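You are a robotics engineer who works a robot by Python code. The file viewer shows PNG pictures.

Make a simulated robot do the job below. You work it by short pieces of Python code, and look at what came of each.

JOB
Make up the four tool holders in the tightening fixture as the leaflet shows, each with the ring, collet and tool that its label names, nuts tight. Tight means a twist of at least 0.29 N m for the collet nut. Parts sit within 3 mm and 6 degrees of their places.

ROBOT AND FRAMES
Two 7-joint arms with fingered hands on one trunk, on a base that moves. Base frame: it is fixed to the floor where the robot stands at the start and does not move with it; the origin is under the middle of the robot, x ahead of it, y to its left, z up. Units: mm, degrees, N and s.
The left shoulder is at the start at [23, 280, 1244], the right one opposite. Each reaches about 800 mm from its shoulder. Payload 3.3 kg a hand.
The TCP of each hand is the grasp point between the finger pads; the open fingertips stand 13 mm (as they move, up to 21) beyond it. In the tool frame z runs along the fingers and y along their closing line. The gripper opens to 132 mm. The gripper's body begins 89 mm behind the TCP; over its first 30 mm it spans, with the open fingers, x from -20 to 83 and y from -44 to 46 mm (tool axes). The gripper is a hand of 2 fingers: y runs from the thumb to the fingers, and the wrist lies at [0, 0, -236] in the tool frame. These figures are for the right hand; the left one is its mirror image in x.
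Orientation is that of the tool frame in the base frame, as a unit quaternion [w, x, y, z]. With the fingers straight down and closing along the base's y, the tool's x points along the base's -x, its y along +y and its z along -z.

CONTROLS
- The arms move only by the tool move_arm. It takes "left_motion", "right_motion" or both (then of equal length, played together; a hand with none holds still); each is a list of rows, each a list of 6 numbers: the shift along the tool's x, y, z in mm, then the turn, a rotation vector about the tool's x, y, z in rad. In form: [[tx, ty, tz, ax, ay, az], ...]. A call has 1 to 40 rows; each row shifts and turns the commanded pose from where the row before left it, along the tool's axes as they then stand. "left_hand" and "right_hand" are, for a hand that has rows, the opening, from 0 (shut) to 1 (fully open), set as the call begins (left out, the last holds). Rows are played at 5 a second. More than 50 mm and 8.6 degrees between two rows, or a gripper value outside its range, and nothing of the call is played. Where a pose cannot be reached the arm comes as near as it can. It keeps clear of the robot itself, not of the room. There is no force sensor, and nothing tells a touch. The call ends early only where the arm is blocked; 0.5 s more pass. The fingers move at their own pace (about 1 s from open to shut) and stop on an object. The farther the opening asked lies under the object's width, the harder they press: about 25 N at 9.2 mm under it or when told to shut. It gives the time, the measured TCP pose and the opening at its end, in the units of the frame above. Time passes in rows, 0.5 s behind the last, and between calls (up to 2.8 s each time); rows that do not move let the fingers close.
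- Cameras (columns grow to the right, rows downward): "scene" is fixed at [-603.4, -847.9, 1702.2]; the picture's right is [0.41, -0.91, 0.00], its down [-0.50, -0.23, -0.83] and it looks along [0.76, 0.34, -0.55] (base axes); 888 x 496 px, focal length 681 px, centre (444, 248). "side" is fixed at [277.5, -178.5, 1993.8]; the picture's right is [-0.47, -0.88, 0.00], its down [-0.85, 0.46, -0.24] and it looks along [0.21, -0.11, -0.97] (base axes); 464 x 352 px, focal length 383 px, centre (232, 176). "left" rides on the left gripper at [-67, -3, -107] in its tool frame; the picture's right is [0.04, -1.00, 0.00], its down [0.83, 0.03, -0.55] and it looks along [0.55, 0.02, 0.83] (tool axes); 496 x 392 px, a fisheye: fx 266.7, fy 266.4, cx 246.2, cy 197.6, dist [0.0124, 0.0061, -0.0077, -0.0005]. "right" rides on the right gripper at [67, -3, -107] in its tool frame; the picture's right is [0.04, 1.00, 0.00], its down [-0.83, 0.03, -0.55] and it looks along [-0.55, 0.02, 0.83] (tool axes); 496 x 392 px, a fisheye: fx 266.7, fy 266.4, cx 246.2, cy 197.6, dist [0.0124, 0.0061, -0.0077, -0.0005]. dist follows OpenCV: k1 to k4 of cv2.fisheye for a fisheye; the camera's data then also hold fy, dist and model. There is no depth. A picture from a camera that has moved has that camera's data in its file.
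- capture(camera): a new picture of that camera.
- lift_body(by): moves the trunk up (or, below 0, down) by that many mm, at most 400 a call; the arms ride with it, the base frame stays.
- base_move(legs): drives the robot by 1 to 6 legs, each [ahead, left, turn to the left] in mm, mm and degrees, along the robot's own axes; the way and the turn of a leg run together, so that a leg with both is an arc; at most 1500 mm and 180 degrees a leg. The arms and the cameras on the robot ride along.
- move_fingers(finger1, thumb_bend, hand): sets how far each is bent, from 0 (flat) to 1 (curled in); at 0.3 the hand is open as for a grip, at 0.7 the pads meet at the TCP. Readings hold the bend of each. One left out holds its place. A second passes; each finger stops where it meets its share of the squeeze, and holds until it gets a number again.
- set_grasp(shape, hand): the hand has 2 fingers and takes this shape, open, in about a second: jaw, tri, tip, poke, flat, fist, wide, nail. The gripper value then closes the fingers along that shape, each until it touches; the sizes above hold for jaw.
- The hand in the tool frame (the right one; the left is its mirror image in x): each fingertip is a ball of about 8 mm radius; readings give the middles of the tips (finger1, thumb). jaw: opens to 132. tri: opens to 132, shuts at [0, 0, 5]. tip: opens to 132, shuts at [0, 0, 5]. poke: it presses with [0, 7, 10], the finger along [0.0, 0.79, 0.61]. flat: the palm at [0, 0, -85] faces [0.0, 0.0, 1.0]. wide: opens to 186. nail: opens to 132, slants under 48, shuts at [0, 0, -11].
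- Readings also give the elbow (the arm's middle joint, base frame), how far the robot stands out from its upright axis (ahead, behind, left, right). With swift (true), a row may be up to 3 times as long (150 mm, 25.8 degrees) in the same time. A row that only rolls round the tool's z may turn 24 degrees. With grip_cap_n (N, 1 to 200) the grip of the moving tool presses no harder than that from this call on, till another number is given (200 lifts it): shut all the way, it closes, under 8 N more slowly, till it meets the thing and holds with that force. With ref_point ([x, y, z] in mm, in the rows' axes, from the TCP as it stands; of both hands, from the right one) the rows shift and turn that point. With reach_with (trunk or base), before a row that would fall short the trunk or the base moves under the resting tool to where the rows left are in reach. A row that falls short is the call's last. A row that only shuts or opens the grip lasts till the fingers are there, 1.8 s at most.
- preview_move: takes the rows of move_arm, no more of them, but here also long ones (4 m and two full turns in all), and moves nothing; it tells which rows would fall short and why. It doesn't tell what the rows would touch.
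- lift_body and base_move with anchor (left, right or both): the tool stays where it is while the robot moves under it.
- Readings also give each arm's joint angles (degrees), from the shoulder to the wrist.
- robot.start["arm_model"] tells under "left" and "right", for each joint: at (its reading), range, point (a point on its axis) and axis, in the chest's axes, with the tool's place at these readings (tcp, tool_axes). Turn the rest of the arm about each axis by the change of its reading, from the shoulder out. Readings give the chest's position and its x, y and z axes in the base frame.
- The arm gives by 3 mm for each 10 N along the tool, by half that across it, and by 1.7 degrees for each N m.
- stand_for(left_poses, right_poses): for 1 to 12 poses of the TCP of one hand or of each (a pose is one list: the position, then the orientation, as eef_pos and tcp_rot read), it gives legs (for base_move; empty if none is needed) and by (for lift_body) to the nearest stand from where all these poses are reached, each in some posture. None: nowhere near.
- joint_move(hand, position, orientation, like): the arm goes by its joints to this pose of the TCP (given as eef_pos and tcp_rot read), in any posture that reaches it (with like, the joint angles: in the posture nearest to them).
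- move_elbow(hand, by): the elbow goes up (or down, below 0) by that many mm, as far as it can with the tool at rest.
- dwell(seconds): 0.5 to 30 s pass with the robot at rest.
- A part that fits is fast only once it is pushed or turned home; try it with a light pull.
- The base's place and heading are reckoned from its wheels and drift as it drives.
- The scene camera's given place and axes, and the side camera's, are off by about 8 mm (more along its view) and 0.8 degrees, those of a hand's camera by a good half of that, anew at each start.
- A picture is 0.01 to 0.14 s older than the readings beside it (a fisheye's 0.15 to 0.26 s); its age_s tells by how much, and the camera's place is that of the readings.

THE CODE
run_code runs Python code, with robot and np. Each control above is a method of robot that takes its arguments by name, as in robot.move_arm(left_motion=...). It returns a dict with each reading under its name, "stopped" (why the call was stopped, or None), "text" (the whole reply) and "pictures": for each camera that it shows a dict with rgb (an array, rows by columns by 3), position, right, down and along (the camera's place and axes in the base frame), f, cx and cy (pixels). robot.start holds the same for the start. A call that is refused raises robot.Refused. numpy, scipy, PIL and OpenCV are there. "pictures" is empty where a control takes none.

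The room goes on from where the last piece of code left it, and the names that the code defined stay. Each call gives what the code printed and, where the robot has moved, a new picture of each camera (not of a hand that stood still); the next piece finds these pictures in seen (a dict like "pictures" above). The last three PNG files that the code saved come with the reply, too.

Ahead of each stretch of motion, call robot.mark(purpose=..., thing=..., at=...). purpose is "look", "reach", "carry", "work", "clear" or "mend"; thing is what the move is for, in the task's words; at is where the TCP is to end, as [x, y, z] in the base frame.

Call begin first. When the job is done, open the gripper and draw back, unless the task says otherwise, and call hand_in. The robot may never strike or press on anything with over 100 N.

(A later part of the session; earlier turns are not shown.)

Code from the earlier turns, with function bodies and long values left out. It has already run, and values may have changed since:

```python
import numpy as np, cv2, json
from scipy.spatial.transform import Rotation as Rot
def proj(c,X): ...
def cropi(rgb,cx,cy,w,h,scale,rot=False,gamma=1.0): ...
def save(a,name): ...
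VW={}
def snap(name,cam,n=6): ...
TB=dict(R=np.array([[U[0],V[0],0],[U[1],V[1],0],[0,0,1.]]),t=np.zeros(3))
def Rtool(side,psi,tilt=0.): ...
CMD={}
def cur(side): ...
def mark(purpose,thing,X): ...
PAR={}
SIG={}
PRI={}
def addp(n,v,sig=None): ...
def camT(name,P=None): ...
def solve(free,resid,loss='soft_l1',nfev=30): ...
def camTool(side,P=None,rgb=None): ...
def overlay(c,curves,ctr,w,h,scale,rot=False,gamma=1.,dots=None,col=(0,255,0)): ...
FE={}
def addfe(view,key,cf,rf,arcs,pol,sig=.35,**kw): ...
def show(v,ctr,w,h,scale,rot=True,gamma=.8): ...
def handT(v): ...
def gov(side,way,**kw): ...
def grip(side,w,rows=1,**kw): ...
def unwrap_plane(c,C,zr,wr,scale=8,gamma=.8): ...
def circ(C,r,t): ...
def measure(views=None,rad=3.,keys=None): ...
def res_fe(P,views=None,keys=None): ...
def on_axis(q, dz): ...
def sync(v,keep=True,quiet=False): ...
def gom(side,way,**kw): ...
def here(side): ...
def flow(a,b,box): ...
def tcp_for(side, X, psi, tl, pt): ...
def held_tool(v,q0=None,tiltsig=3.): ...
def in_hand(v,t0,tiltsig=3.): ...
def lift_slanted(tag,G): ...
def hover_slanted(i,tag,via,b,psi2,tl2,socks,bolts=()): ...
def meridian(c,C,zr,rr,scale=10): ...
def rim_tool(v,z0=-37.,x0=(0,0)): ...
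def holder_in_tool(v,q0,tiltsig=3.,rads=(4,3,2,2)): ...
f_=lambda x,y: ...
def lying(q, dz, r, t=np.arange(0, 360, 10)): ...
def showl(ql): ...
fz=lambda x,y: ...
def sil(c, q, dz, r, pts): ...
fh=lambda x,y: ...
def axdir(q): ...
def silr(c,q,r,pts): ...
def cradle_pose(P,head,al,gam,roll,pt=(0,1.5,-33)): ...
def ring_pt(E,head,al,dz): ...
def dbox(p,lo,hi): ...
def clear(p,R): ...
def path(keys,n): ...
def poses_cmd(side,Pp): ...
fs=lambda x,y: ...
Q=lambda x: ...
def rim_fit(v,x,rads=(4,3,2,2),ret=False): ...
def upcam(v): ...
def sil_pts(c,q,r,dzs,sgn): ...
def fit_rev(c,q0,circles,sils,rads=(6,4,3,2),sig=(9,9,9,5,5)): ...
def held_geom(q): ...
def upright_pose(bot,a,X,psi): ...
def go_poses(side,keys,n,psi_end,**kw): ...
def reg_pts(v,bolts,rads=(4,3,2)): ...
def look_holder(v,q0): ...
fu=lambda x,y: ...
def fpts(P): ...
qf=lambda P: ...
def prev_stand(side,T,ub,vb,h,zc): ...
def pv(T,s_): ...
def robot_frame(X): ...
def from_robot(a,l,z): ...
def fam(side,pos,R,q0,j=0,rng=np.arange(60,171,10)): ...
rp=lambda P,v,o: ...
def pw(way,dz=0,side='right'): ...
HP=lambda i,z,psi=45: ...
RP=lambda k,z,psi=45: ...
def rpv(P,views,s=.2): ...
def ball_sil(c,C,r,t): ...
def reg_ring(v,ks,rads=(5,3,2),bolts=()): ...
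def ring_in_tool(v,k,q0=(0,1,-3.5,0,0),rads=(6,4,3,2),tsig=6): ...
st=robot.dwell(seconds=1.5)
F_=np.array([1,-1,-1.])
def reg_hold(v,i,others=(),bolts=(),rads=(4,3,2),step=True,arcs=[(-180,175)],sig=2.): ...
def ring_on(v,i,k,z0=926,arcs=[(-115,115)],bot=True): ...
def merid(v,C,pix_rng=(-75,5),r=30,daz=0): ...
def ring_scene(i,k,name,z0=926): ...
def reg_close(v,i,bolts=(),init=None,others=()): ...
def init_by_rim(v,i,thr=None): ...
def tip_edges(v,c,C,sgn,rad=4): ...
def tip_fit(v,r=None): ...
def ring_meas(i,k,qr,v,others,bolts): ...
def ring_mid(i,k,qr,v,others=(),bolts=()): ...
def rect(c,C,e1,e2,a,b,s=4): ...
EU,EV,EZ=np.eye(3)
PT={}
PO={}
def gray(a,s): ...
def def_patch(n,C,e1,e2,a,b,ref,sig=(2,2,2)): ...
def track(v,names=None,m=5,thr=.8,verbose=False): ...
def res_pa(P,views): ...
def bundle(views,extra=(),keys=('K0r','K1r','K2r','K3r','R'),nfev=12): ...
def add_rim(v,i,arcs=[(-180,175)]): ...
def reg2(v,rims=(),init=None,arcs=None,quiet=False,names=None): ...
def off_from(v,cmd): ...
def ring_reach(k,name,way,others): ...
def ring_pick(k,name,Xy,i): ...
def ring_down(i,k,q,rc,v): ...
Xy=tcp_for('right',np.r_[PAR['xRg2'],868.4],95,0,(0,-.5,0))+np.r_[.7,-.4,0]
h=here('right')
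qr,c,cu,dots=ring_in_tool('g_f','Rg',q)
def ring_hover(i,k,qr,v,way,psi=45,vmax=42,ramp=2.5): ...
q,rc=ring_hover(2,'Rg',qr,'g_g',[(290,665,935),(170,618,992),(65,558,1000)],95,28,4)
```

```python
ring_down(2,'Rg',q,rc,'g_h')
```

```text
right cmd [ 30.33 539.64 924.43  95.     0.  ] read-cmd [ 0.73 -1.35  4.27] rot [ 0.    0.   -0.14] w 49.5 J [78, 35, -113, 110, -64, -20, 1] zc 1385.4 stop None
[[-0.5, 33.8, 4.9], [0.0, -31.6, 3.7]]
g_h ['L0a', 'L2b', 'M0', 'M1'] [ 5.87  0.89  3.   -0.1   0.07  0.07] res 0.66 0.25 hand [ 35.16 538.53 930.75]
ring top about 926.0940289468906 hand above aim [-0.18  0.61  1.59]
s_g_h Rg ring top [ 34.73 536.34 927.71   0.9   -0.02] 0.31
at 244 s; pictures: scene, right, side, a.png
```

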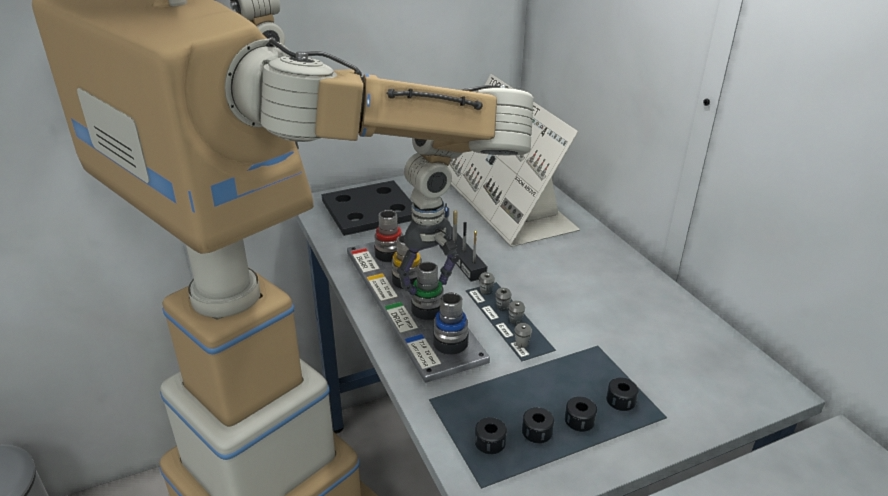

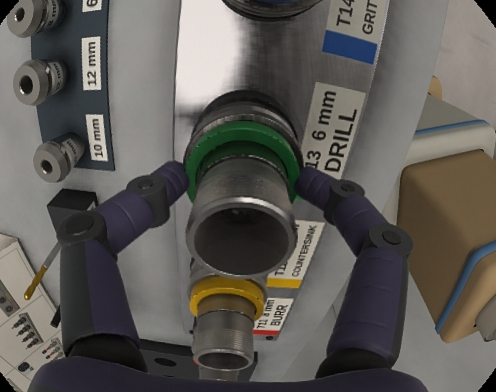

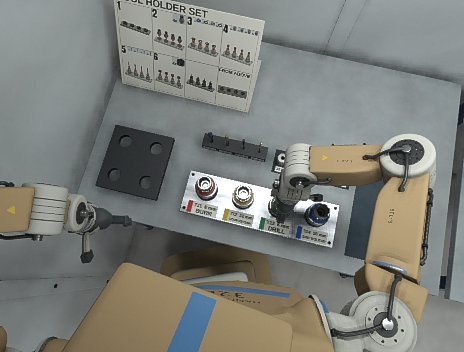

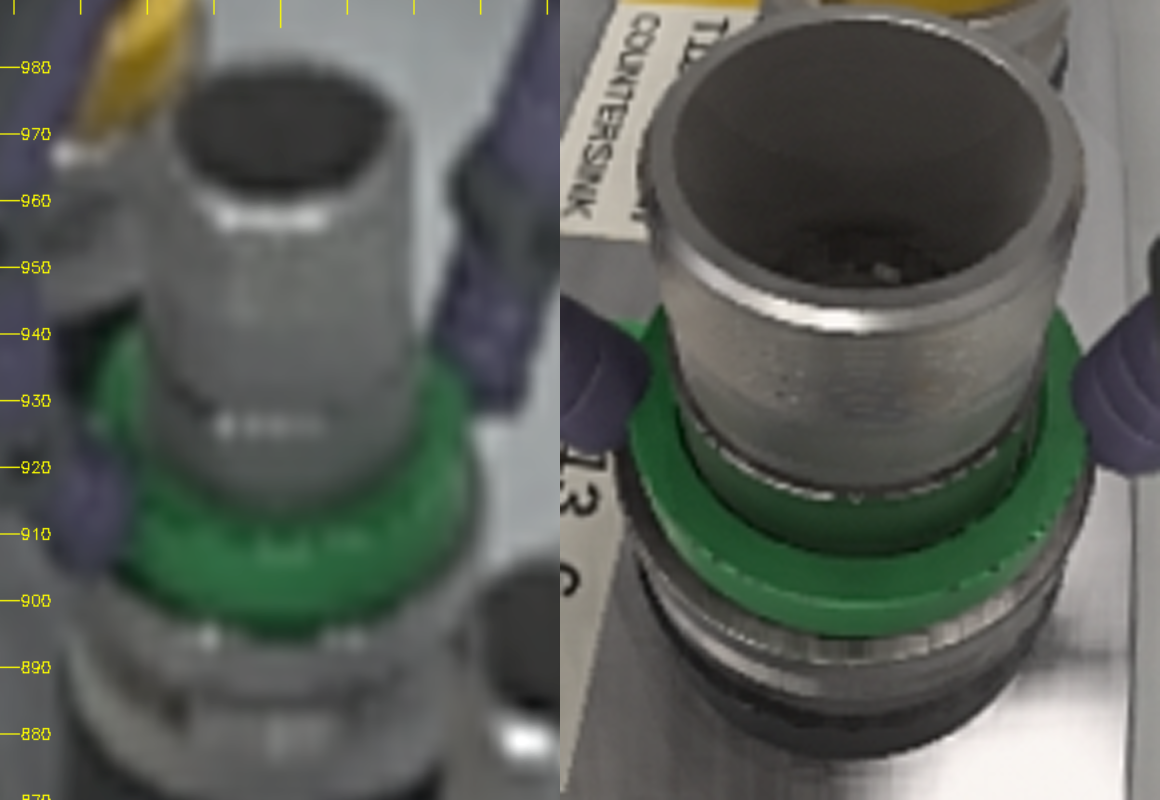

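```python
o=[unwrap_plane(camT(v),PAR['hq%d'%i],(870,990),42,4) for v,i in (('y_e',0),('y_f',0),('g_g',0),('g_g',1),('g_h',1))]
save(np.hstack(o),'a.png')
for v,i,k in (('y_e',0,'Rr'),('y_f',0,'Rr'),('g_g',0,'Rr'),('g_g',1,'Ry'),('g_h',1,'Ry'),('s_g',0,'Rr'),('s_g',1,'Ry'),('s_g',3,'Rb')): ring_on(v,i,k)
o=[]
for v,k in (('r_a','C4'),('r_b','C4'),('g_d','C4'),('y_a','C4'),('b_d','C2'),('b_d','C3'),('b_c','C2'),('y_f','C1')):
    o.append(unwrap_plane(camT(v),PAR[k],(840,915),22,8))
    d=camT(v)['position']-PAR[k]; print(v,k,round(d[2]/np.hypot(*d[:2]),2))
save(np.vstack([np.hstack(o[:4]),np.hstack(o[4:])]),'b.png')
```

```text
y_e Rr ring top [-185.4   535.84  929.69   -0.36    0.45] 0.33
y_f Rr ring top [-185.38  535.86  929.29    0.18    0.48] 0.3
g_g Rr ring top [-185.37  536.47  929.32   -0.61   -0.09] 0.31
g_g Ry ring top [-75.15 535.98 928.27  -1.31  -0.22] 0.42
g_h Ry ring top [-75.4  536.21 927.6   -0.15  -0.31] 0.37
s_g Rr ring top [-185.4   535.73  929.08   -0.24   -1.29] 0.52
s_g Ry ring top [-75.41 535.11 927.64  -0.04   0.38] 0.39
s_g Rb ring top [144.7  536.16 926.94   0.25  -0.04] 0.38
r_a C4 0.55
r_b C4 0.41
g_d C4 0.45
y_a C4 0.55
b_d C2 0.64
b_d C3 0.7
b_c C2 0.91
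y_f C1 0.74
at 244 s; pictures: a.png, b.png
```

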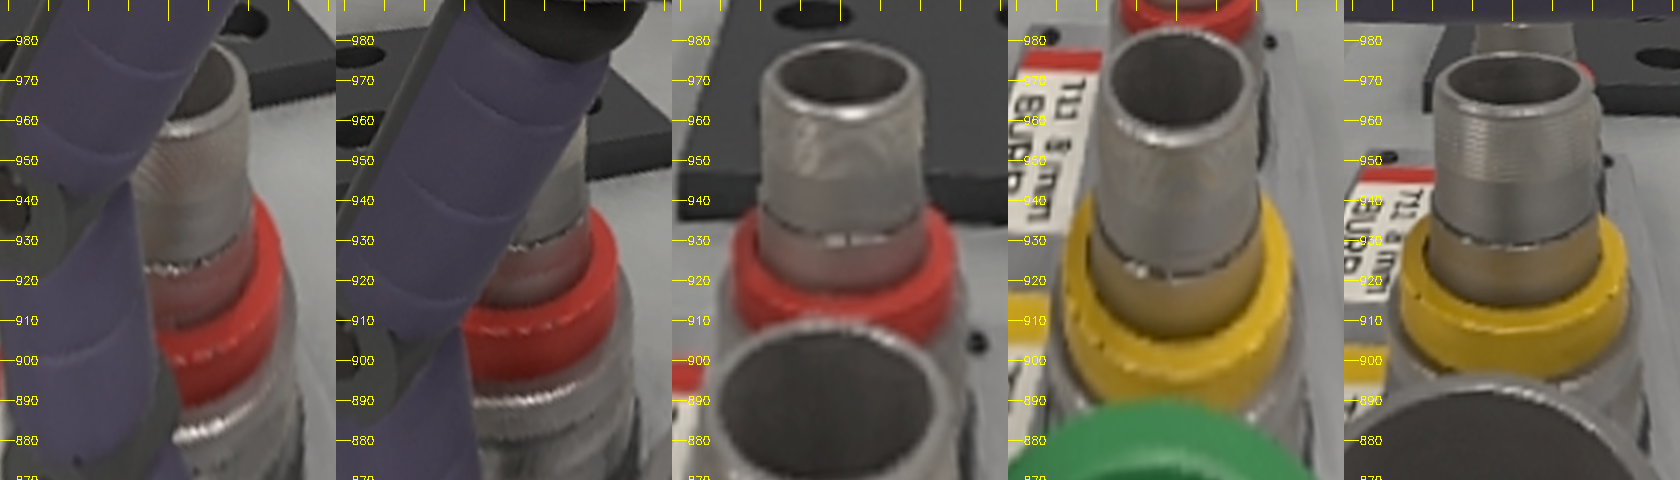

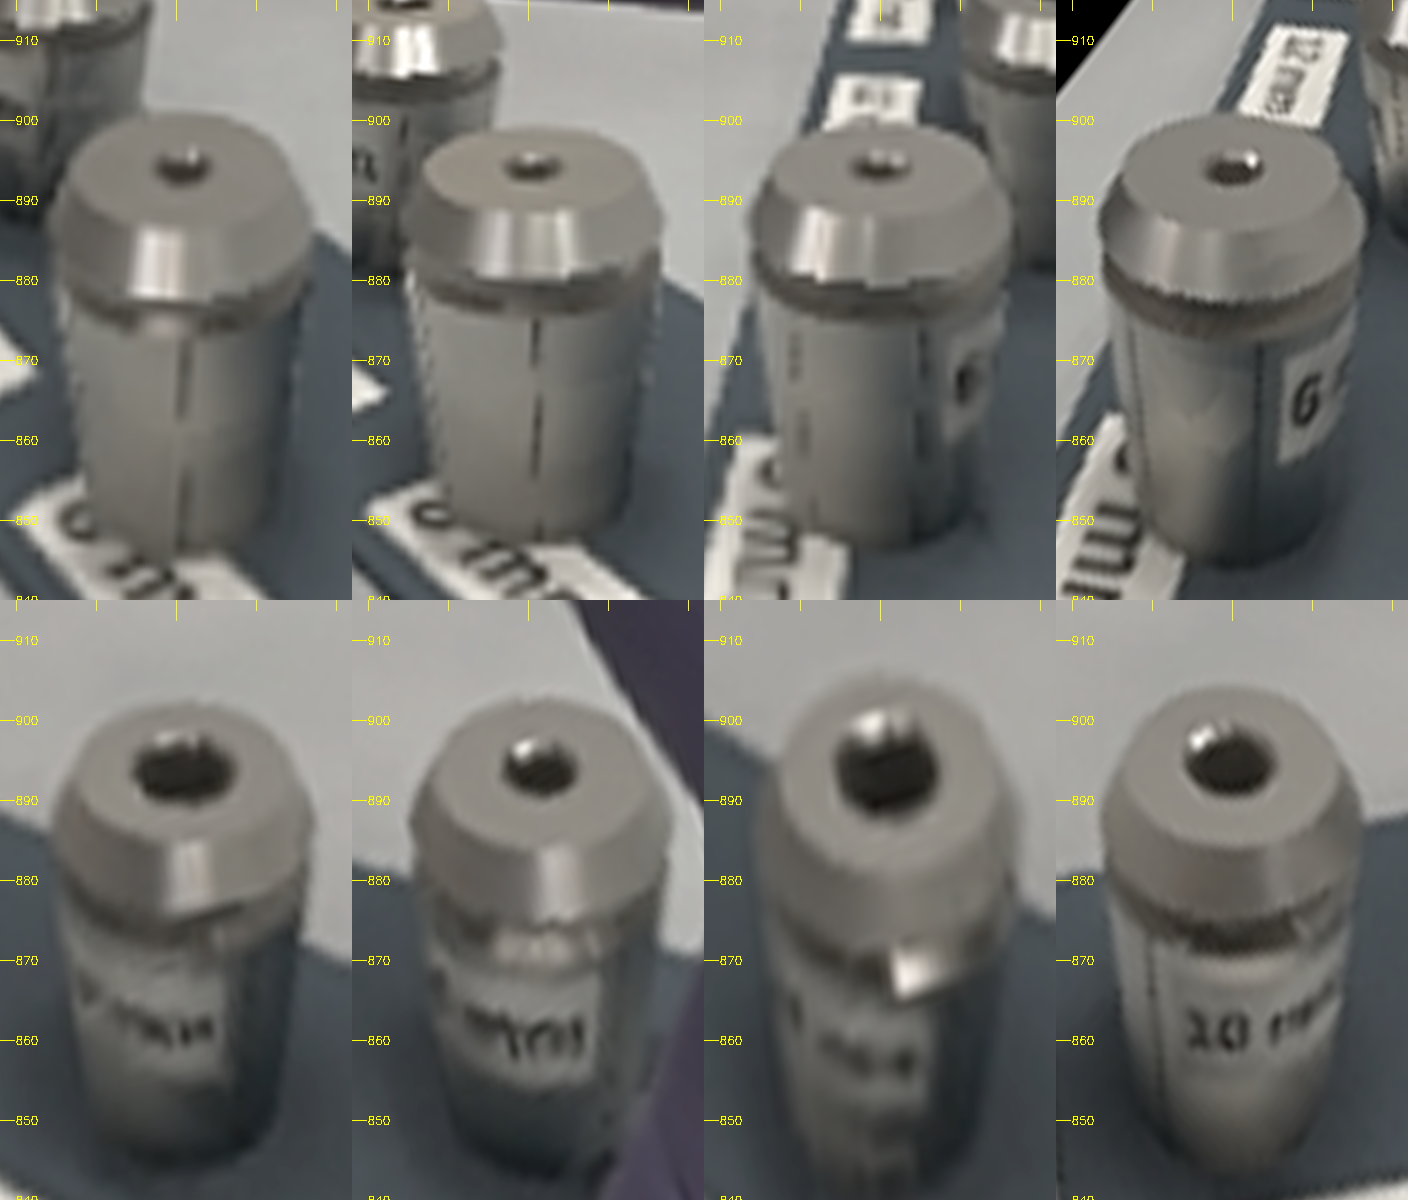

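```python
CV=['y_d','y_e','y_f','b_c','b_d','g_c','g_g','g_h','r_a','r_b','g_d','y_a','n0']
BORE={'C1':10,'C2':12,'C3':8,'C4':6}
for k in BORE: addp('c'+k,np.r_[PAR[k][:2],894.4],[2,2,2])
addp('Cg',[12.8,16.4,-7.,.4,11.8,-40.],[1,1,2,.5,1,.01])
def add_collet(v,k,key=None,top=True,bottom=True):
    key=key or 'c'+k
    addfe(v,key+'h',lambda P:P[key],lambda P:BORE[k]/2+P['Cg'][3],[(-100,100)],1,thr=12,mask=True)
    addfe(v,key+'w',lambda P:P[key]+[0,0,P['Cg'][2]],lambda P:P['Cg'][1],[(72,105),(255,288)],0,thr=8,mask=True)
    if top: addfe(v,key+'t',lambda P:P[key],lambda P:P['Cg'][0],[(150,210)],0,thr=8,mask=True,sig=.6)
    if bottom: addfe(v,key+'b',lambda P:P[key]+[0,0,P['Cg'][5]],lambda P:P['Cg'][4],[(-60,60)],-1,thr=12,mask=True,sig=.8)
vis={'C1':['y_d','y_e','y_f','b_c','b_d','g_g','g_h','n0'],'C2':['y_d','y_e','b_c','b_d','g_c','g_g','g_h','n0'],'C3':['y_d','b_d','g_c','g_g','r_a','n0'],'C4':['r_a','r_b','g_d','y_a','b_c','g_c','n0']}
for k,vs in vis.items():
    for v in vs: add_collet(v,k,bottom=False)
for rad in (3,2,1.5):
    measure(CV,rad,keys='c'); s=solve(['c'+k for k in BORE]+['Cg'],lambda P:res_fe(P,CV,'c'))
for k in s: print(k,PAR[k],s[k])
print(np.median(np.abs(res_fe(PAR,CV,'c'))))
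def showk(v,key,C,w=70,sc=5):
    c=camT(v); fs=[f for k,f in FE.items() if k[0]==v and k[1].startswith(key)]
    return overlay(c,[circ(f['cf'](PAR),f['rf'](PAR),np.arange(0,360,15)) for f in fs],proj(c,C)[0],w,w,sc,True,.8,dots=np.concatenate([f['p'] for f in fs]))
save(np.vstack([np.hstack([showk(v,'c'+k,PAR['c'+k]-[0,0,12]) for v in vs[:4]]) for k,vs in vis.items()]),'a.png')
```

```text
cC1 [ 12.85 680.28 894.3 ] [0.05 0.1  0.13]
cC2 [ 74.44 686.3  894.2 ] [0.04 0.11 0.14]
cC3 [123.49 689.67 894.22] [0.07 0.12 0.14]
cC4 [189.6  666.11 894.38] [0.08 0.05 0.09]
Cg [ 13.75  16.51  -6.17   0.73  11.8  -40.  ] [0.12 0.03 0.17 0.05 1.   0.01]
0.3143134684860712
at 244 s; pictures: a.png
```

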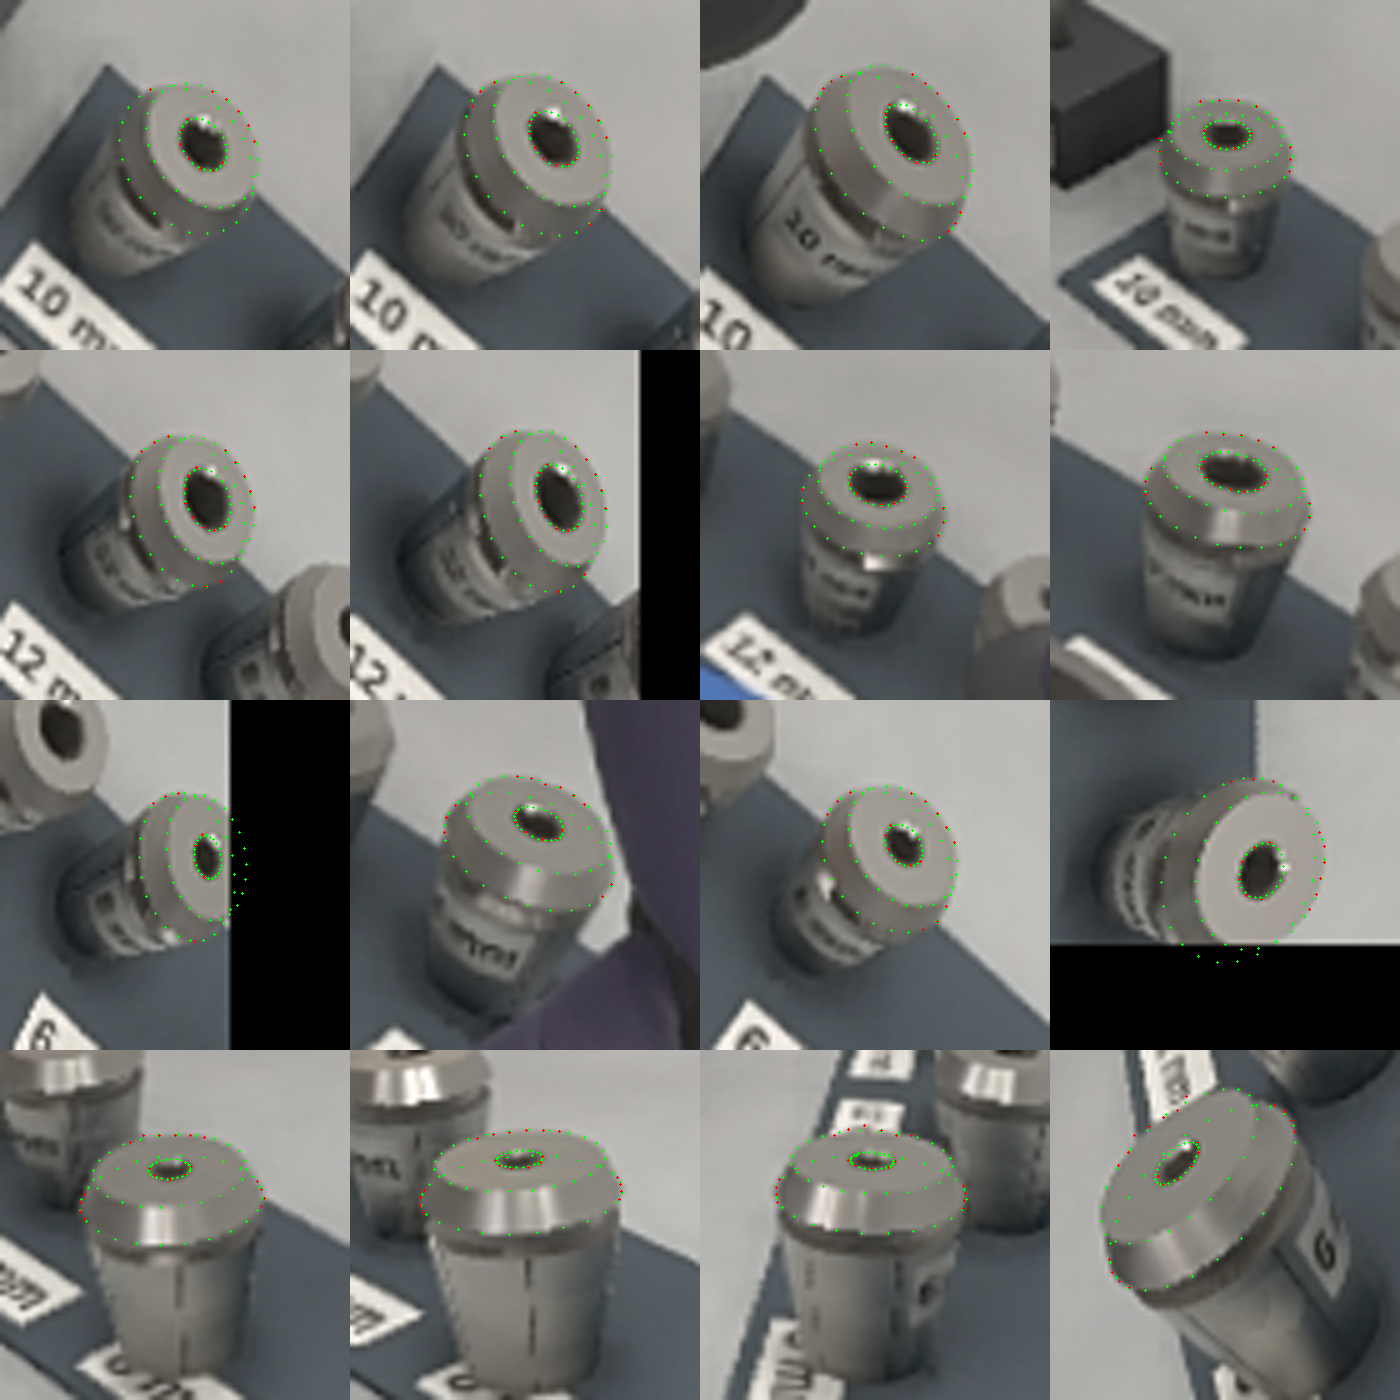

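```python
CN={k:'%d mm collet'%b for k,b in BORE.items()}
def regc(v,k,others=(),init=(5.3,.5,3,0,0,.1)):
    reg2(v,init=np.array(init,float),quiet=True)
    for j in (k,)+tuple(others): add_collet(v,j,bottom=False)
    FE[v,'c'+k+'w']['arcs']=[(-70,70),(120,240)]; FE[v,'c'+k+'w']['arcs']=[(130,230)] if False else [(-60,60)]
    del FE[v,'c'+k+'w'], FE[v,'c'+k+'t']
    for rad in (3,2):
        measure([v],rad); solve(['v_'+v],lambda P:np.r_[res_pa(P,[v]),res_fe(P,[v])/1.5])
    print(v,[a[1] for a in PO if a[0]==v],PAR['v_'+v],np.round(np.median(np.abs(res_pa(PAR,[v]))),2),np.round(np.median(np.abs(res_fe(PAR,[v])))*.35,2))
def collet_target(k,psi=90): return tcp_for('right',PAR['c'+k]+[0,0,-9],psi,0,(-.4,-.4,4.7))
def collet_reach(k,v,way,others=()):
    X=collet_target(k); mark('reach',CN[k],X)
    gom('right',way+[(X[0],X[1],922,90,0),(X[0],X[1],900,90,0)],hand=50/132,post=3,grip_cap_n=200)
    snap(v,'right',4); regc(v,k,others); sync(v); print('to go (tool axes)',Rtool('right',90).T@(X-handT(v)[0]))
    save(show(v,(248,170),400,300,2.5),'a.png'); return X
h=here('right'); mark('clear','green ring',(h[0],h[1],995)); gov('right',[(h[0],h[1],h[2]+3)],pre=1,hand=64/132,quiet=True,grip_cap_n=200)
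gov('right',[(h[0],h[1],985)],quiet=True,ramp=2) if False else None
X=collet_target('C1'); mark('reach',CN['C1'],X)
gom('right',[(h[0],h[1],975),(h[0]-2,h[1]+25,1003,93,0),(X[0]+3,X[1]-35,985,90,0),(X[0],X[1],925,90,0),(X[0],X[1],900,90,0)],post=3)
snap('c1a','right',4); regc('c1a','C1',['C2']); sync('c1a'); print('to go (tool axes)',Rtool('right',90).T@(X-handT('c1a')[0]))
save(show('c1a',(248,170),400,300,2.5),'a.png')
```

```text
right cmd [  8.67 681.56 895.86  90.     0.  ] read-cmd [ 0.46 -1.72  2.44] rot [ 0.09  0.21 -0.16] w 65.0 J [78, 23, -116, 64, -57, 2, -23] zc 1386.5 stop None
c1a ['M0'] [ 5.13  1.4   3.03  0.13 -0.11  0.1 ] 0.15 0.24
sync c1a hand [ 12.57 680.94 900.23] OFF [ 3.9  -0.62  4.37] rot [ 0.17  0.08 -0.14]
to go (tool axes) [ 0.68  1.06 10.23]
at 248 s; pictures: scene, right, side, a.png
```

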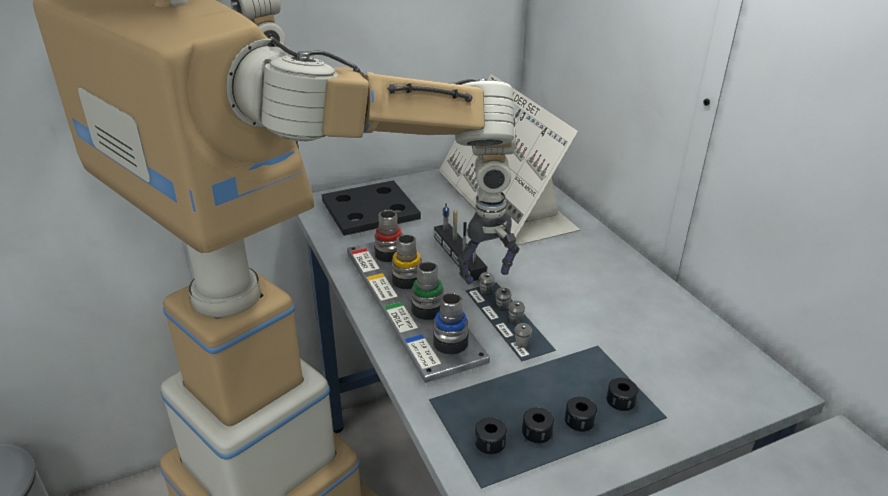

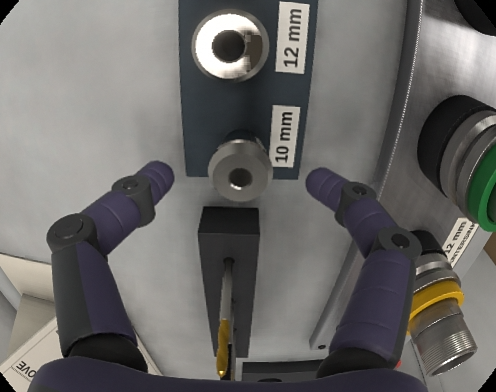

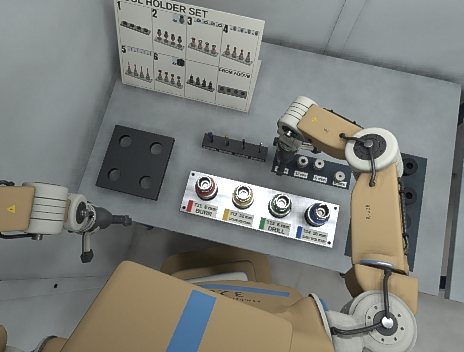

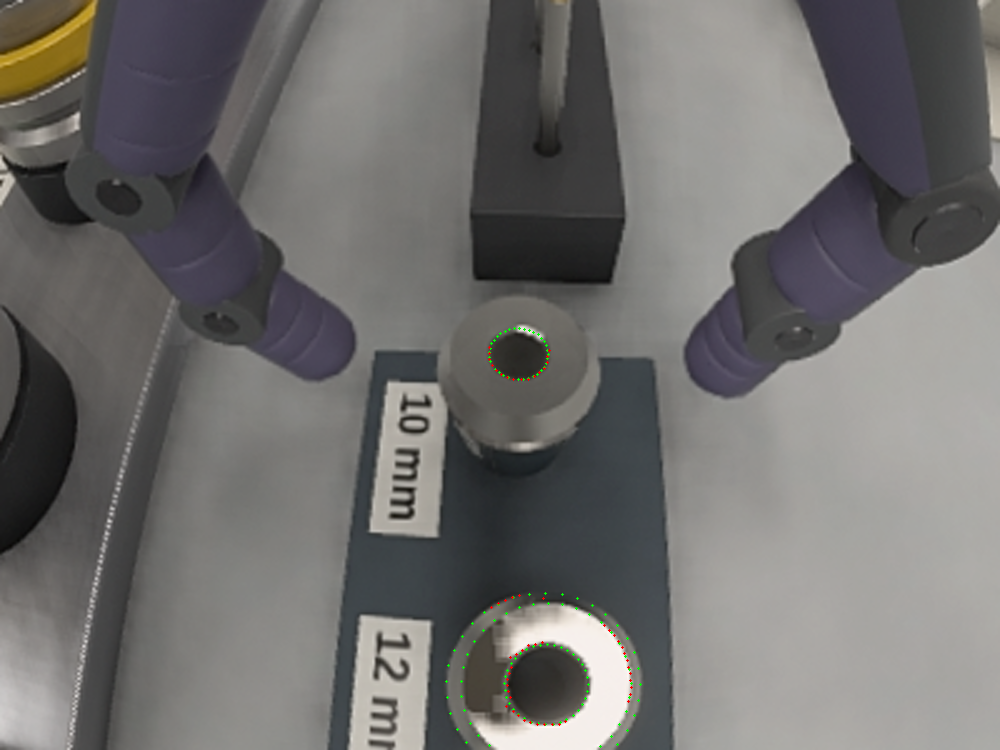

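```python
def collet_in_tool(v,k,q0,rads=(4,3,2),held=False,tsig=.3):
    c=upcam(v); g=PAR['Cg']
    arcs=[(-55,55),(125,235)] if held else [(-180,175)]
    cs=[(0,BORE[k]/2+g[3],[(-120,120)],1,10,.35),(-6.4,16.5,arcs,0,5,.4)]
    q,e,cu,dots=fit_rev(c,q0,cs,[],rads,sig=(3,3,3,tsig,tsig)); print(v,'collet in hand (x,-y,up)',q,e); return q,c,cu+[circ(on_axis(q,0),13.5,np.arange(0,360,10)),circ(on_axis(q,-40),11.8,np.arange(0,360,10))],dots
def pred_in_tool(v,C): p,R=handT(v); return np.r_[(R.T@(C-p))*F_,0,0]
q,c,cu,dots=collet_in_tool('c1a','C1',pred_in_tool('c1a',PAR['cC1'])); print(pred_in_tool('c1a',PAR['cC1']))
a=overlay(c,cu,(242,175),150,130,5,True,.8,dots)
gov('right',[(X[0],X[1],894),tuple(X)],hand=40/132,vmax=6,post=2)
snap('c1b','right',4); q,c,cu,dots=collet_in_tool('c1b','C1',(-.4,.4,4.3,0,0)); print(st['right_fingertips'])
save(np.hstack([a,overlay(c,cu,(242,175),150,130,5,True,.8,dots)]),'a.png')
```

```text
c1a collet in hand (x,-y,up) [ 1.2  -0.69 -4.3   2.87 -0.12] 1.09
[ 0.29 -0.67 -5.93  0.    0.  ]
right cmd [  9.35 680.5  885.63  90.     0.  ] read-cmd [ 0.08 -0.39  1.87] rot [ 0.09  0.21 -0.16] w 40.1 J [76, 22, -117, 62, -55, 2, -24] zc 1386.5 stop None
c1b collet in hand (x,-y,up) [-0.4  -0.37  6.53  4.24 -0.08] 0.9
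[[0.0, 28.2, 5.0], [-0.6, -27.3, 5.4]]
at 250 s; pictures: scene, right, side, a.png
```

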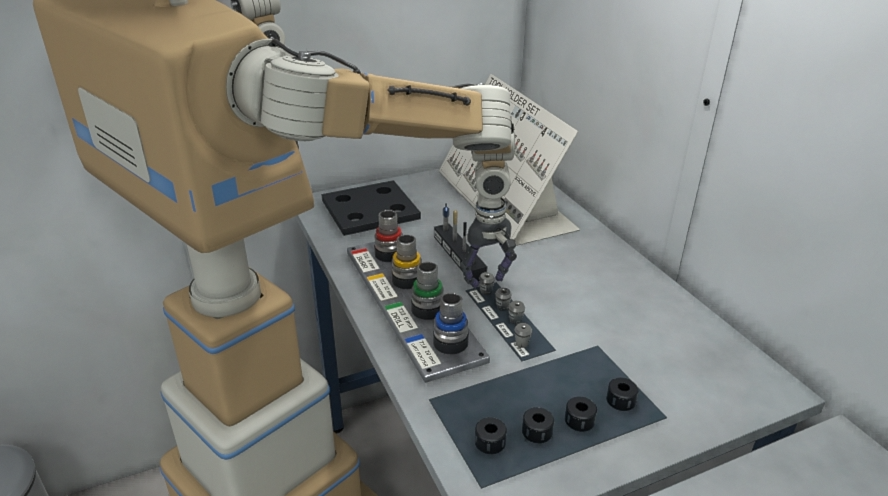

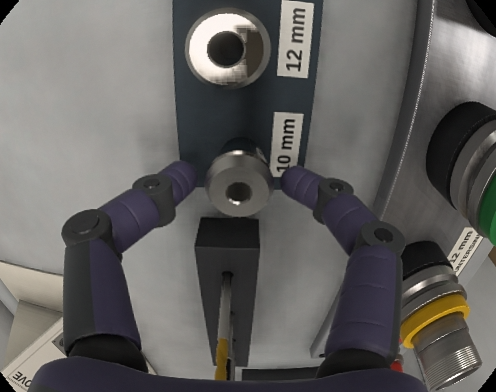

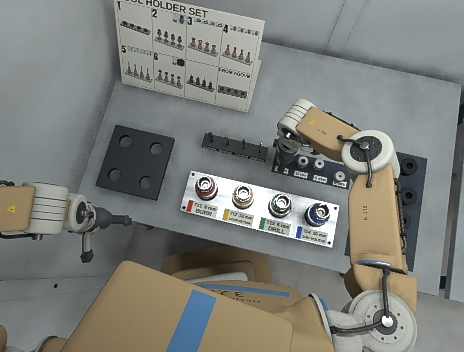

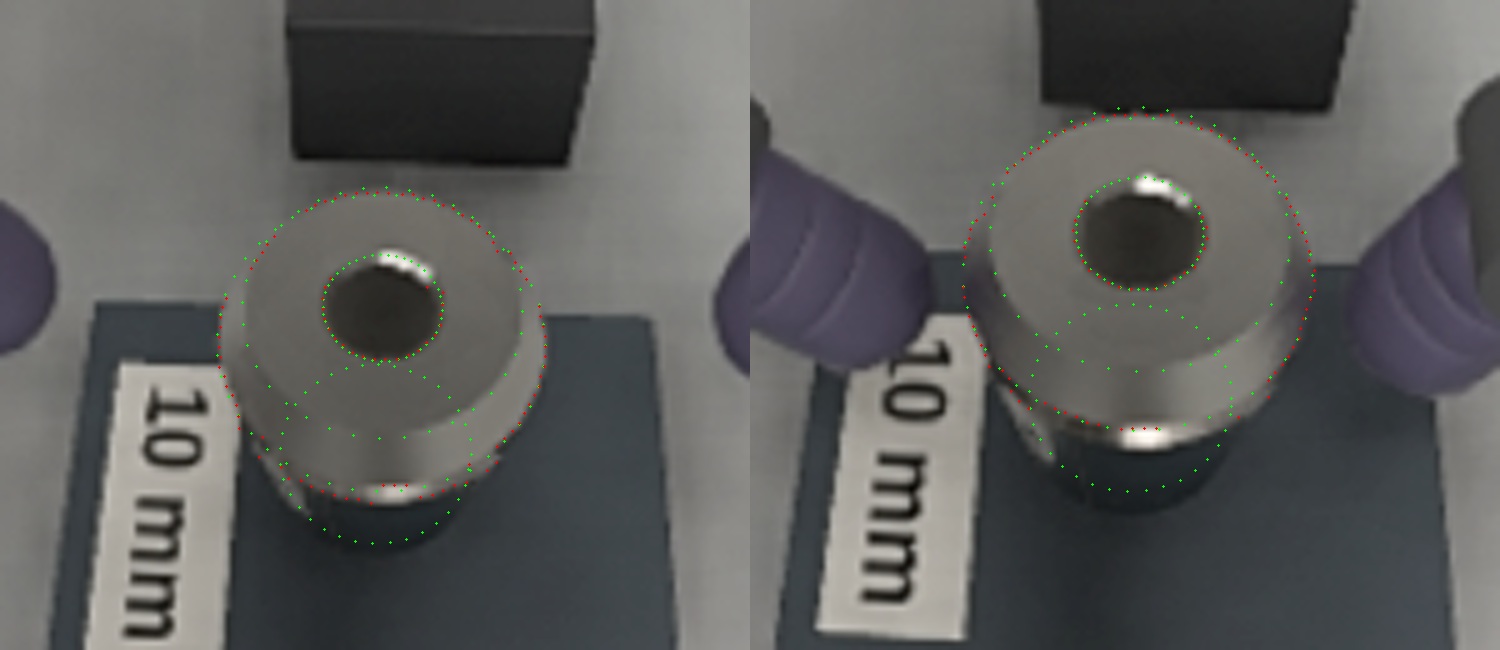

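```python
def_patch('M1a',(68,654.7,854.2),EU,EV,11,11,'c1a',(2,2,.3)); def_patch('M1b',(88,654.7,854.2),EU,EV,9,11,'c1a',(2,2,.3))
def_patch('M0a',(9,652,854.2),EU,EV,12,9,'c1a',(2,2,.3)); def_patch('M0b',(31,652,854.2),EU,EV,12,9,'c1a',(2,2,.3))
def_patch('MC0',(-10,641.5,854),EU,EV,7,7,'c1a',(2,2,.5))
im=rect(camT('c1a'),(40,680,854.2),EU,EV,70,60,5)[0]; im2=rect(camT('c1a'),(-35,685,868),-EV,EZ,30,25,12)[0]
save(np.hstack([im[:600],im2[:600]]),'a.png')
addp('v_c1b',PAR['v_c1a'],np.r_[3,3,3,.4,.4,.4])
for v in ['c1b','g_g','g_h','y_e','y_f','y_d','b_c','b_d','g_c','n0','r_j']: print(v,track(v,['M1a','M1b','M0a','M0b','MC0','M0','M1','L1a','L1b'] if v=='c1b' else ['M1a','M1b','M0a','M0b','MC0'],verbose=True))
```

```text
c1b ['M0:0.84', 'M1a:0.99', 'M1b:0.99', 'M0b:0.99']
g_g ['M1a:0.99', 'M1b:0.98', 'M0a:0.99', 'M0b:0.98']
g_h ['M1a:0.99', 'M1b:0.98', 'M0a:0.98', 'M0b:0.99']
y_e ['M1a:0.99', 'M1b:0.98', 'M0a:0.99', 'M0b:0.99']
y_f ['M1a:0.99', 'M1b:0.98', 'M0a:0.99', 'M0b:0.99']
y_d ['M1a:0.99', 'M1b:0.98', 'M0a:0.99', 'M0b:0.99']
b_c ['M1a:0.97', 'M1b:0.92', 'M0a:0.97', 'M0b:0.97']
b_d ['M0a:0.97', 'M0b:0.92']
g_c ['M1a:0.98', 'M1b:0.97']
n0 ['M1a:0.98', 'M1b:0.97', 'M0a:0.98', 'M0b:0.98']
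r_j ['M0a:0.99', 'M0b:0.99']
at 250 s; pictures: a.png
```

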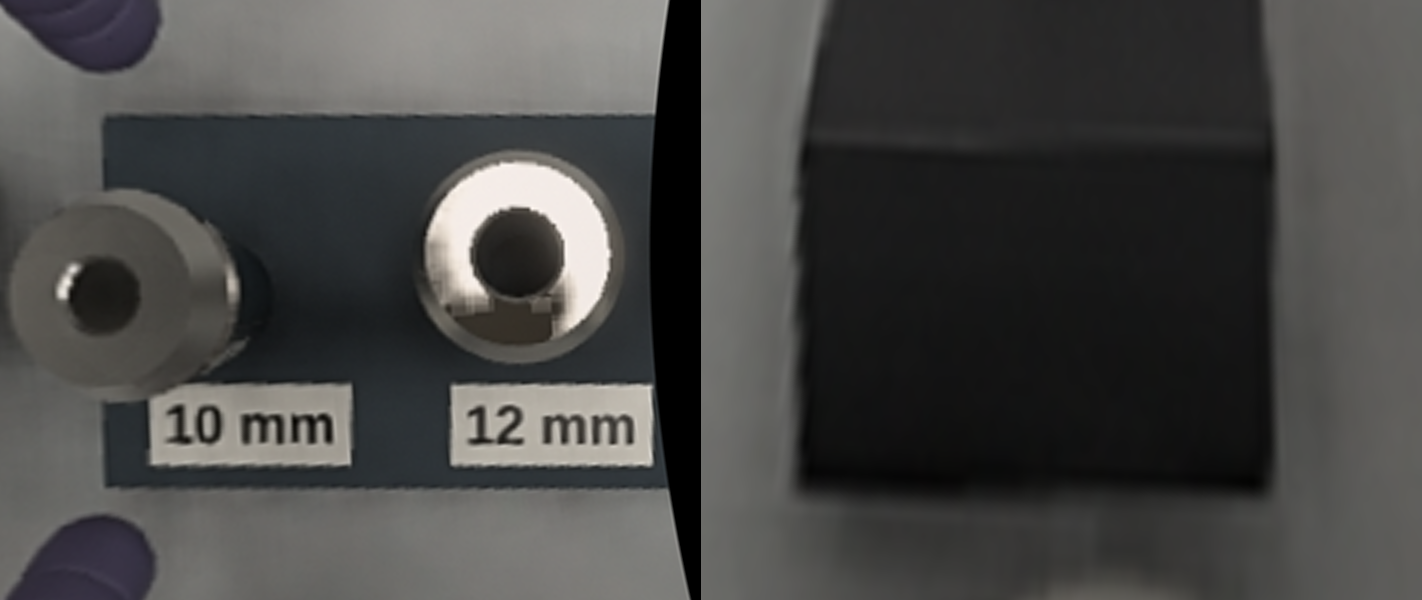

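```python
del PT['MC0']; PO.pop(('c1a','MC0'),None); PO.pop(('c1b','M0'),None)
def_patch('MC1',(-9,716,854.2),EU,EV,8,8,'c1a',(2,2,.5)); def_patch('RE',(-35,685,885),EU,EV,5,24,'c1a',(2,2,2))
del PT['RE']; PO.pop(('c1a','RE'))
for v in ['c1b','g_g','g_h','y_e','y_f','y_d','b_c','b_d','n0','r_j']: print(v,track(v,['MC1'],verbose=True),end=' ')
for v in ('c1a','c1b'):
    for k in [k for k in FE if k[0]==v]: del FE[k]
    addfe(v,'cC1h',lambda P:P['cC1'],lambda P:5+P['Cg'][3],[(-110,110)],1,thr=12)
    addfe(v,'cC2w',lambda P:P['cC2']+[0,0,-6.4],lambda P:16.5,[(-180,175)],-1,thr=10)
    PRI['v_'+v]=np.r_[5,.5,3,0,0,.1]; SIG['v_'+v]=np.r_[3,3,3,.25,.25,.25]
vs=['c1a','c1b','g_g','g_h','y_e','y_f','y_d','b_c','b_d','g_c','n0','r_j']
for rad in (3,2):
    measure(['c1a','c1b'],rad); s=solve(['v_c1a','v_c1b','pM1a','pM1b','pM0a','pM0b','pMC1'],lambda P:np.r_[res_pa(P,vs),res_fe(P,['c1a','c1b'])/1.5])
print()
for k in s: print(k,PAR[k],s[k][:3])
for v in ('c1a','c1b'): print(v,handT(v)[0],pred_in_tool(v,PAR['cC1']),np.median(np.abs(res_pa(PAR,[v]))),np.median(np.abs(res_fe(PAR,[v])))*.35)
save(show('c1b',(248,120),260,240,4),'a.png')
```

```text
c1b [] g_g [] g_h [] y_e ['MC1:0.98'] y_f ['MC1:0.83'] y_d ['MC1:0.98'] b_c [] b_d [] n0 ['MC1:0.99'] r_j ['MC1:0.97'] 
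v_c1a [5.89 1.48 2.57 0.05 0.21 0.12] [0.23 0.22 0.15]
v_c1b [ 4.57  1.44  6.98  0.13 -0.24  0.36] [0.36 0.26 0.19]
pM1a [ 67.95 654.67 854.28] [0.05 0.06 0.1 ]
pM1b [ 87.99 654.69 854.25] [0.06 0.06 0.12]
pM0a [  8.96 651.88 854.39] [0.05 0.07 0.1 ]
pM0b [ 31.   651.91 854.37] [0.05 0.06 0.1 ]
pMC1 [ -9.72 716.09 853.19] [0.1  0.14 0.19]
c1a [ 12.73 680.86 900.14] [ 0.16 -0.59 -5.83  0.    0.  ] 0.2623301842920256 0.1461265405980103
c1b [ 13.71 681.08 892.25] [-0.86 -0.79  2.06  0.    0.  ] 1.3695483907780488 0.6499001630743032
at 250 s; pictures: a.png
```

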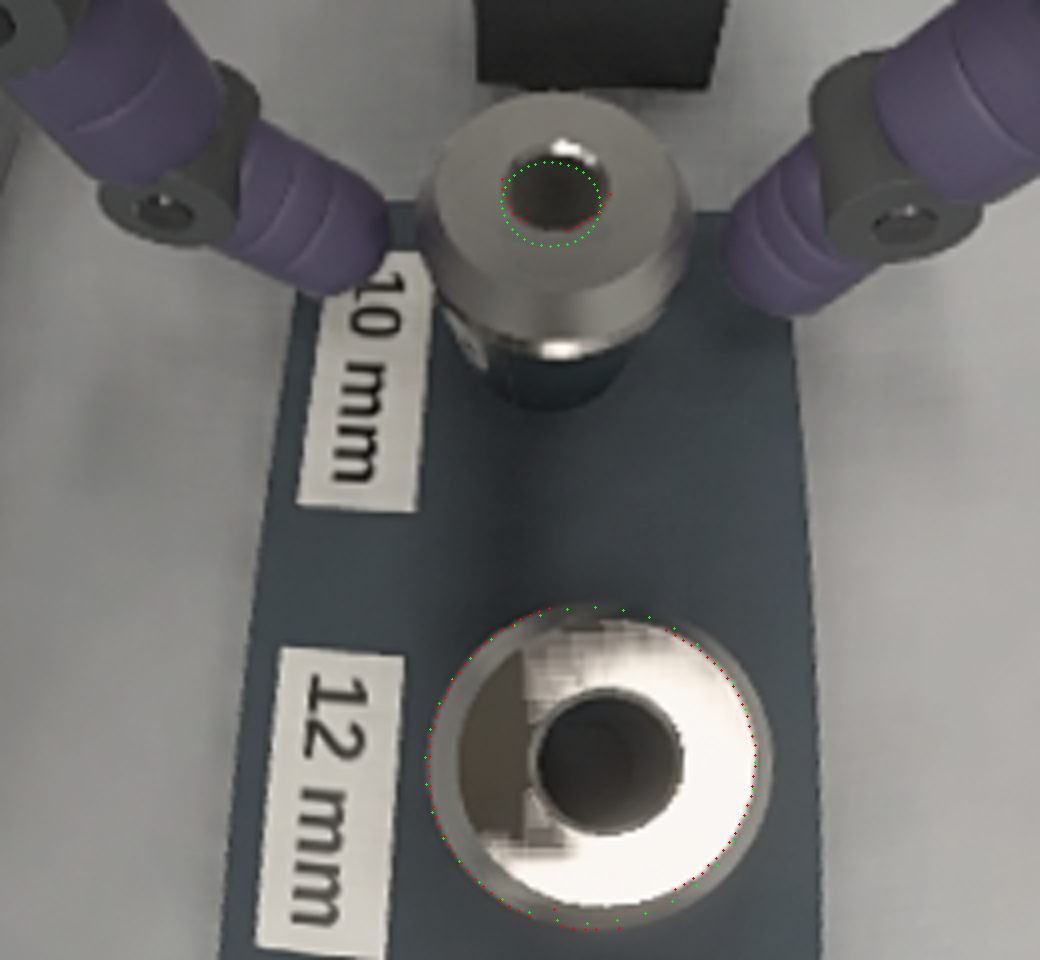

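```python
ROT0={'right':np.array([.05,.1,.05])}
def init_view(v,sig=1.5,p=None,rsig=.2):
    """first guess and prior from the commanded pose plus the last known offset"""
    side=VW[v]['cam']; p=here(side)[:3] if p is None else p
    R=Rot.from_rotvec(np.radians(ROT0[side])).as_matrix()@TB['R'].T@CMD[side][1]; m=camTool(side)
    PAR['v_'+v]=np.zeros(6); c=camT(v)
    addp('v_'+v,np.r_[p+R@m['position']-c['position'],np.degrees(Rot.from_matrix(R@m['R']@c['R'].T).as_rotvec())],np.r_[sig,sig,sig,rsig,rsig,rsig])
    VW[v]['cmd']=cur(side)
    for k in [k for k in FE if k[0]==v]: del FE[k]
    for k in [k for k in PO if k[0]==v and PT.get(k[1],{}).get('ref')!=v]: del PO[k]
def regv(v,feats=None,sig=1.5,p=None,rads=(2.5,1.5),quiet=False,thr=.88):
    init_view(v,sig,p)
    for m in (6,3):
        got=track(v,m=m,thr=thr)
        if got: solve(['v_'+v],lambda P:res_pa(P,[v]))
    e=''
    if feats:
        feats(v)
        for rad in rads:
            measure([v],rad); s=solve(['v_'+v],lambda P:np.r_[res_pa(P,[v]),res_fe(P,[v])/1.5])
        e=np.round(np.median(np.abs(res_fe(PAR,[v])))*.35,2)
    if not quiet: print(v,got,'res',np.round(np.median(np.abs(res_pa(PAR,[v]))),2) if got else '',e,'hand',handT(v)[0],'moved from guess',PAR['v_'+v]-PRI['v_'+v])
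def cfe(k,nb=()):
    def f(v):
        addfe(v,'c'+k+'h',lambda P:P['c'+k],lambda P:BORE[k]/2+P['Cg'][3],[(-110,110)],1,thr=12)
        for j in nb: addfe(v,'c'+j+'h',lambda P,j=j:P['c'+j],lambda P,j=j:BORE[j]/2+P['Cg'][3],[(-180,175)],1,thr=12)
    return f
regv('c1b',cfe('C1',['C2'])); print(pred_in_tool('c1b',PAR['cC1']))
save(show('c1b',(248,120),260,240,4),'a.png')
```

```text
c1b ['M1a', 'M1b', 'M0b'] res 0.83 0.53 hand [ 13.54 680.52 888.41] moved from guess [ 0.49 -0.34 -1.73  0.36  0.11 -0.28]
[-0.71 -0.2   5.89  0.    0.  ]
at 250 s; pictures: a.png
```

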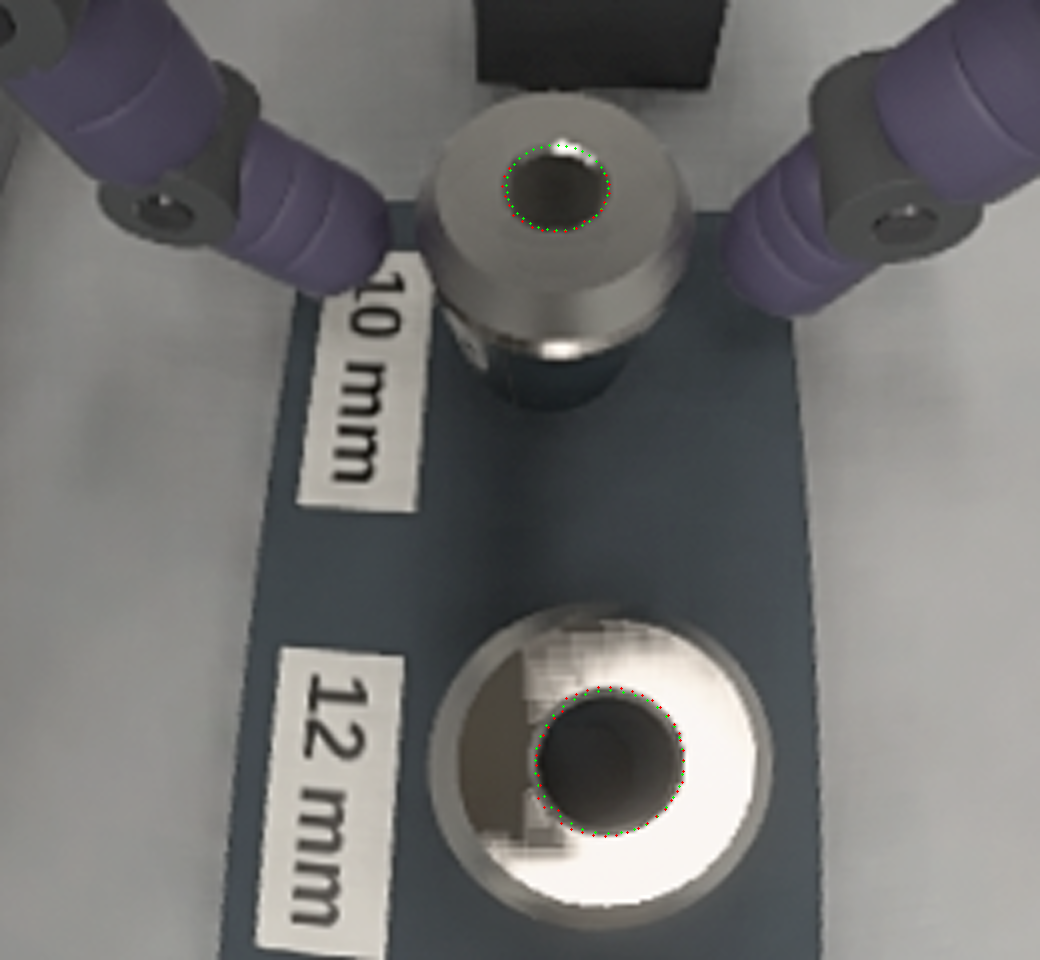

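```python
sync('c1a',keep=False,quiet=True)
grip('right',0,1); print(st['right_fingertips'])
snap('c1c','right',3)
mark('carry',CN['C1'],HP(3,980))
h=here('right'); gov('right',[(h[0],h[1],h[2]+15)],vmax=6,post=1); print(st['right_fingertips'])
snap('c1d','right',3); s=snap('s_c1','scene',6); s['cam']='sc'; s['stand']=0
save(np.hstack([cropi(VW[v]['rgb'],242,175,130,130,4,True,.8) for v in ('c1b','c1c','c1d')]),'a.png')
save(unwrap_plane(camT('s_c1'),PAR['cC1'],(840,940),50,6),'b.png')
```

```text
right cmd [  9.35 680.5  885.63  90.     0.  ] read-cmd [ 0.45 -0.2   2.27] rot [ 0.09  0.21 -0.16] w 26.4 J [76, 23, -117, 62, -55, 2, -24] zc 1386.5 stop None
[[-0.1, 20.6, 5.6], [0.5, -19.1, 4.1]]
right cmd [  9.35 680.5  900.63  90.     0.  ] read-cmd [0.98 0.55 1.47] rot [ 0.09  0.21 -0.16] w 26.4 J [78, 24, -116, 66, -57, 2, -22] zc 1386.5 stop None
[[-0.1, 20.6, 5.6], [0.5, -19.1, 4.1]]
at 253 s; pictures: scene, right, side, a.png, b.png
```

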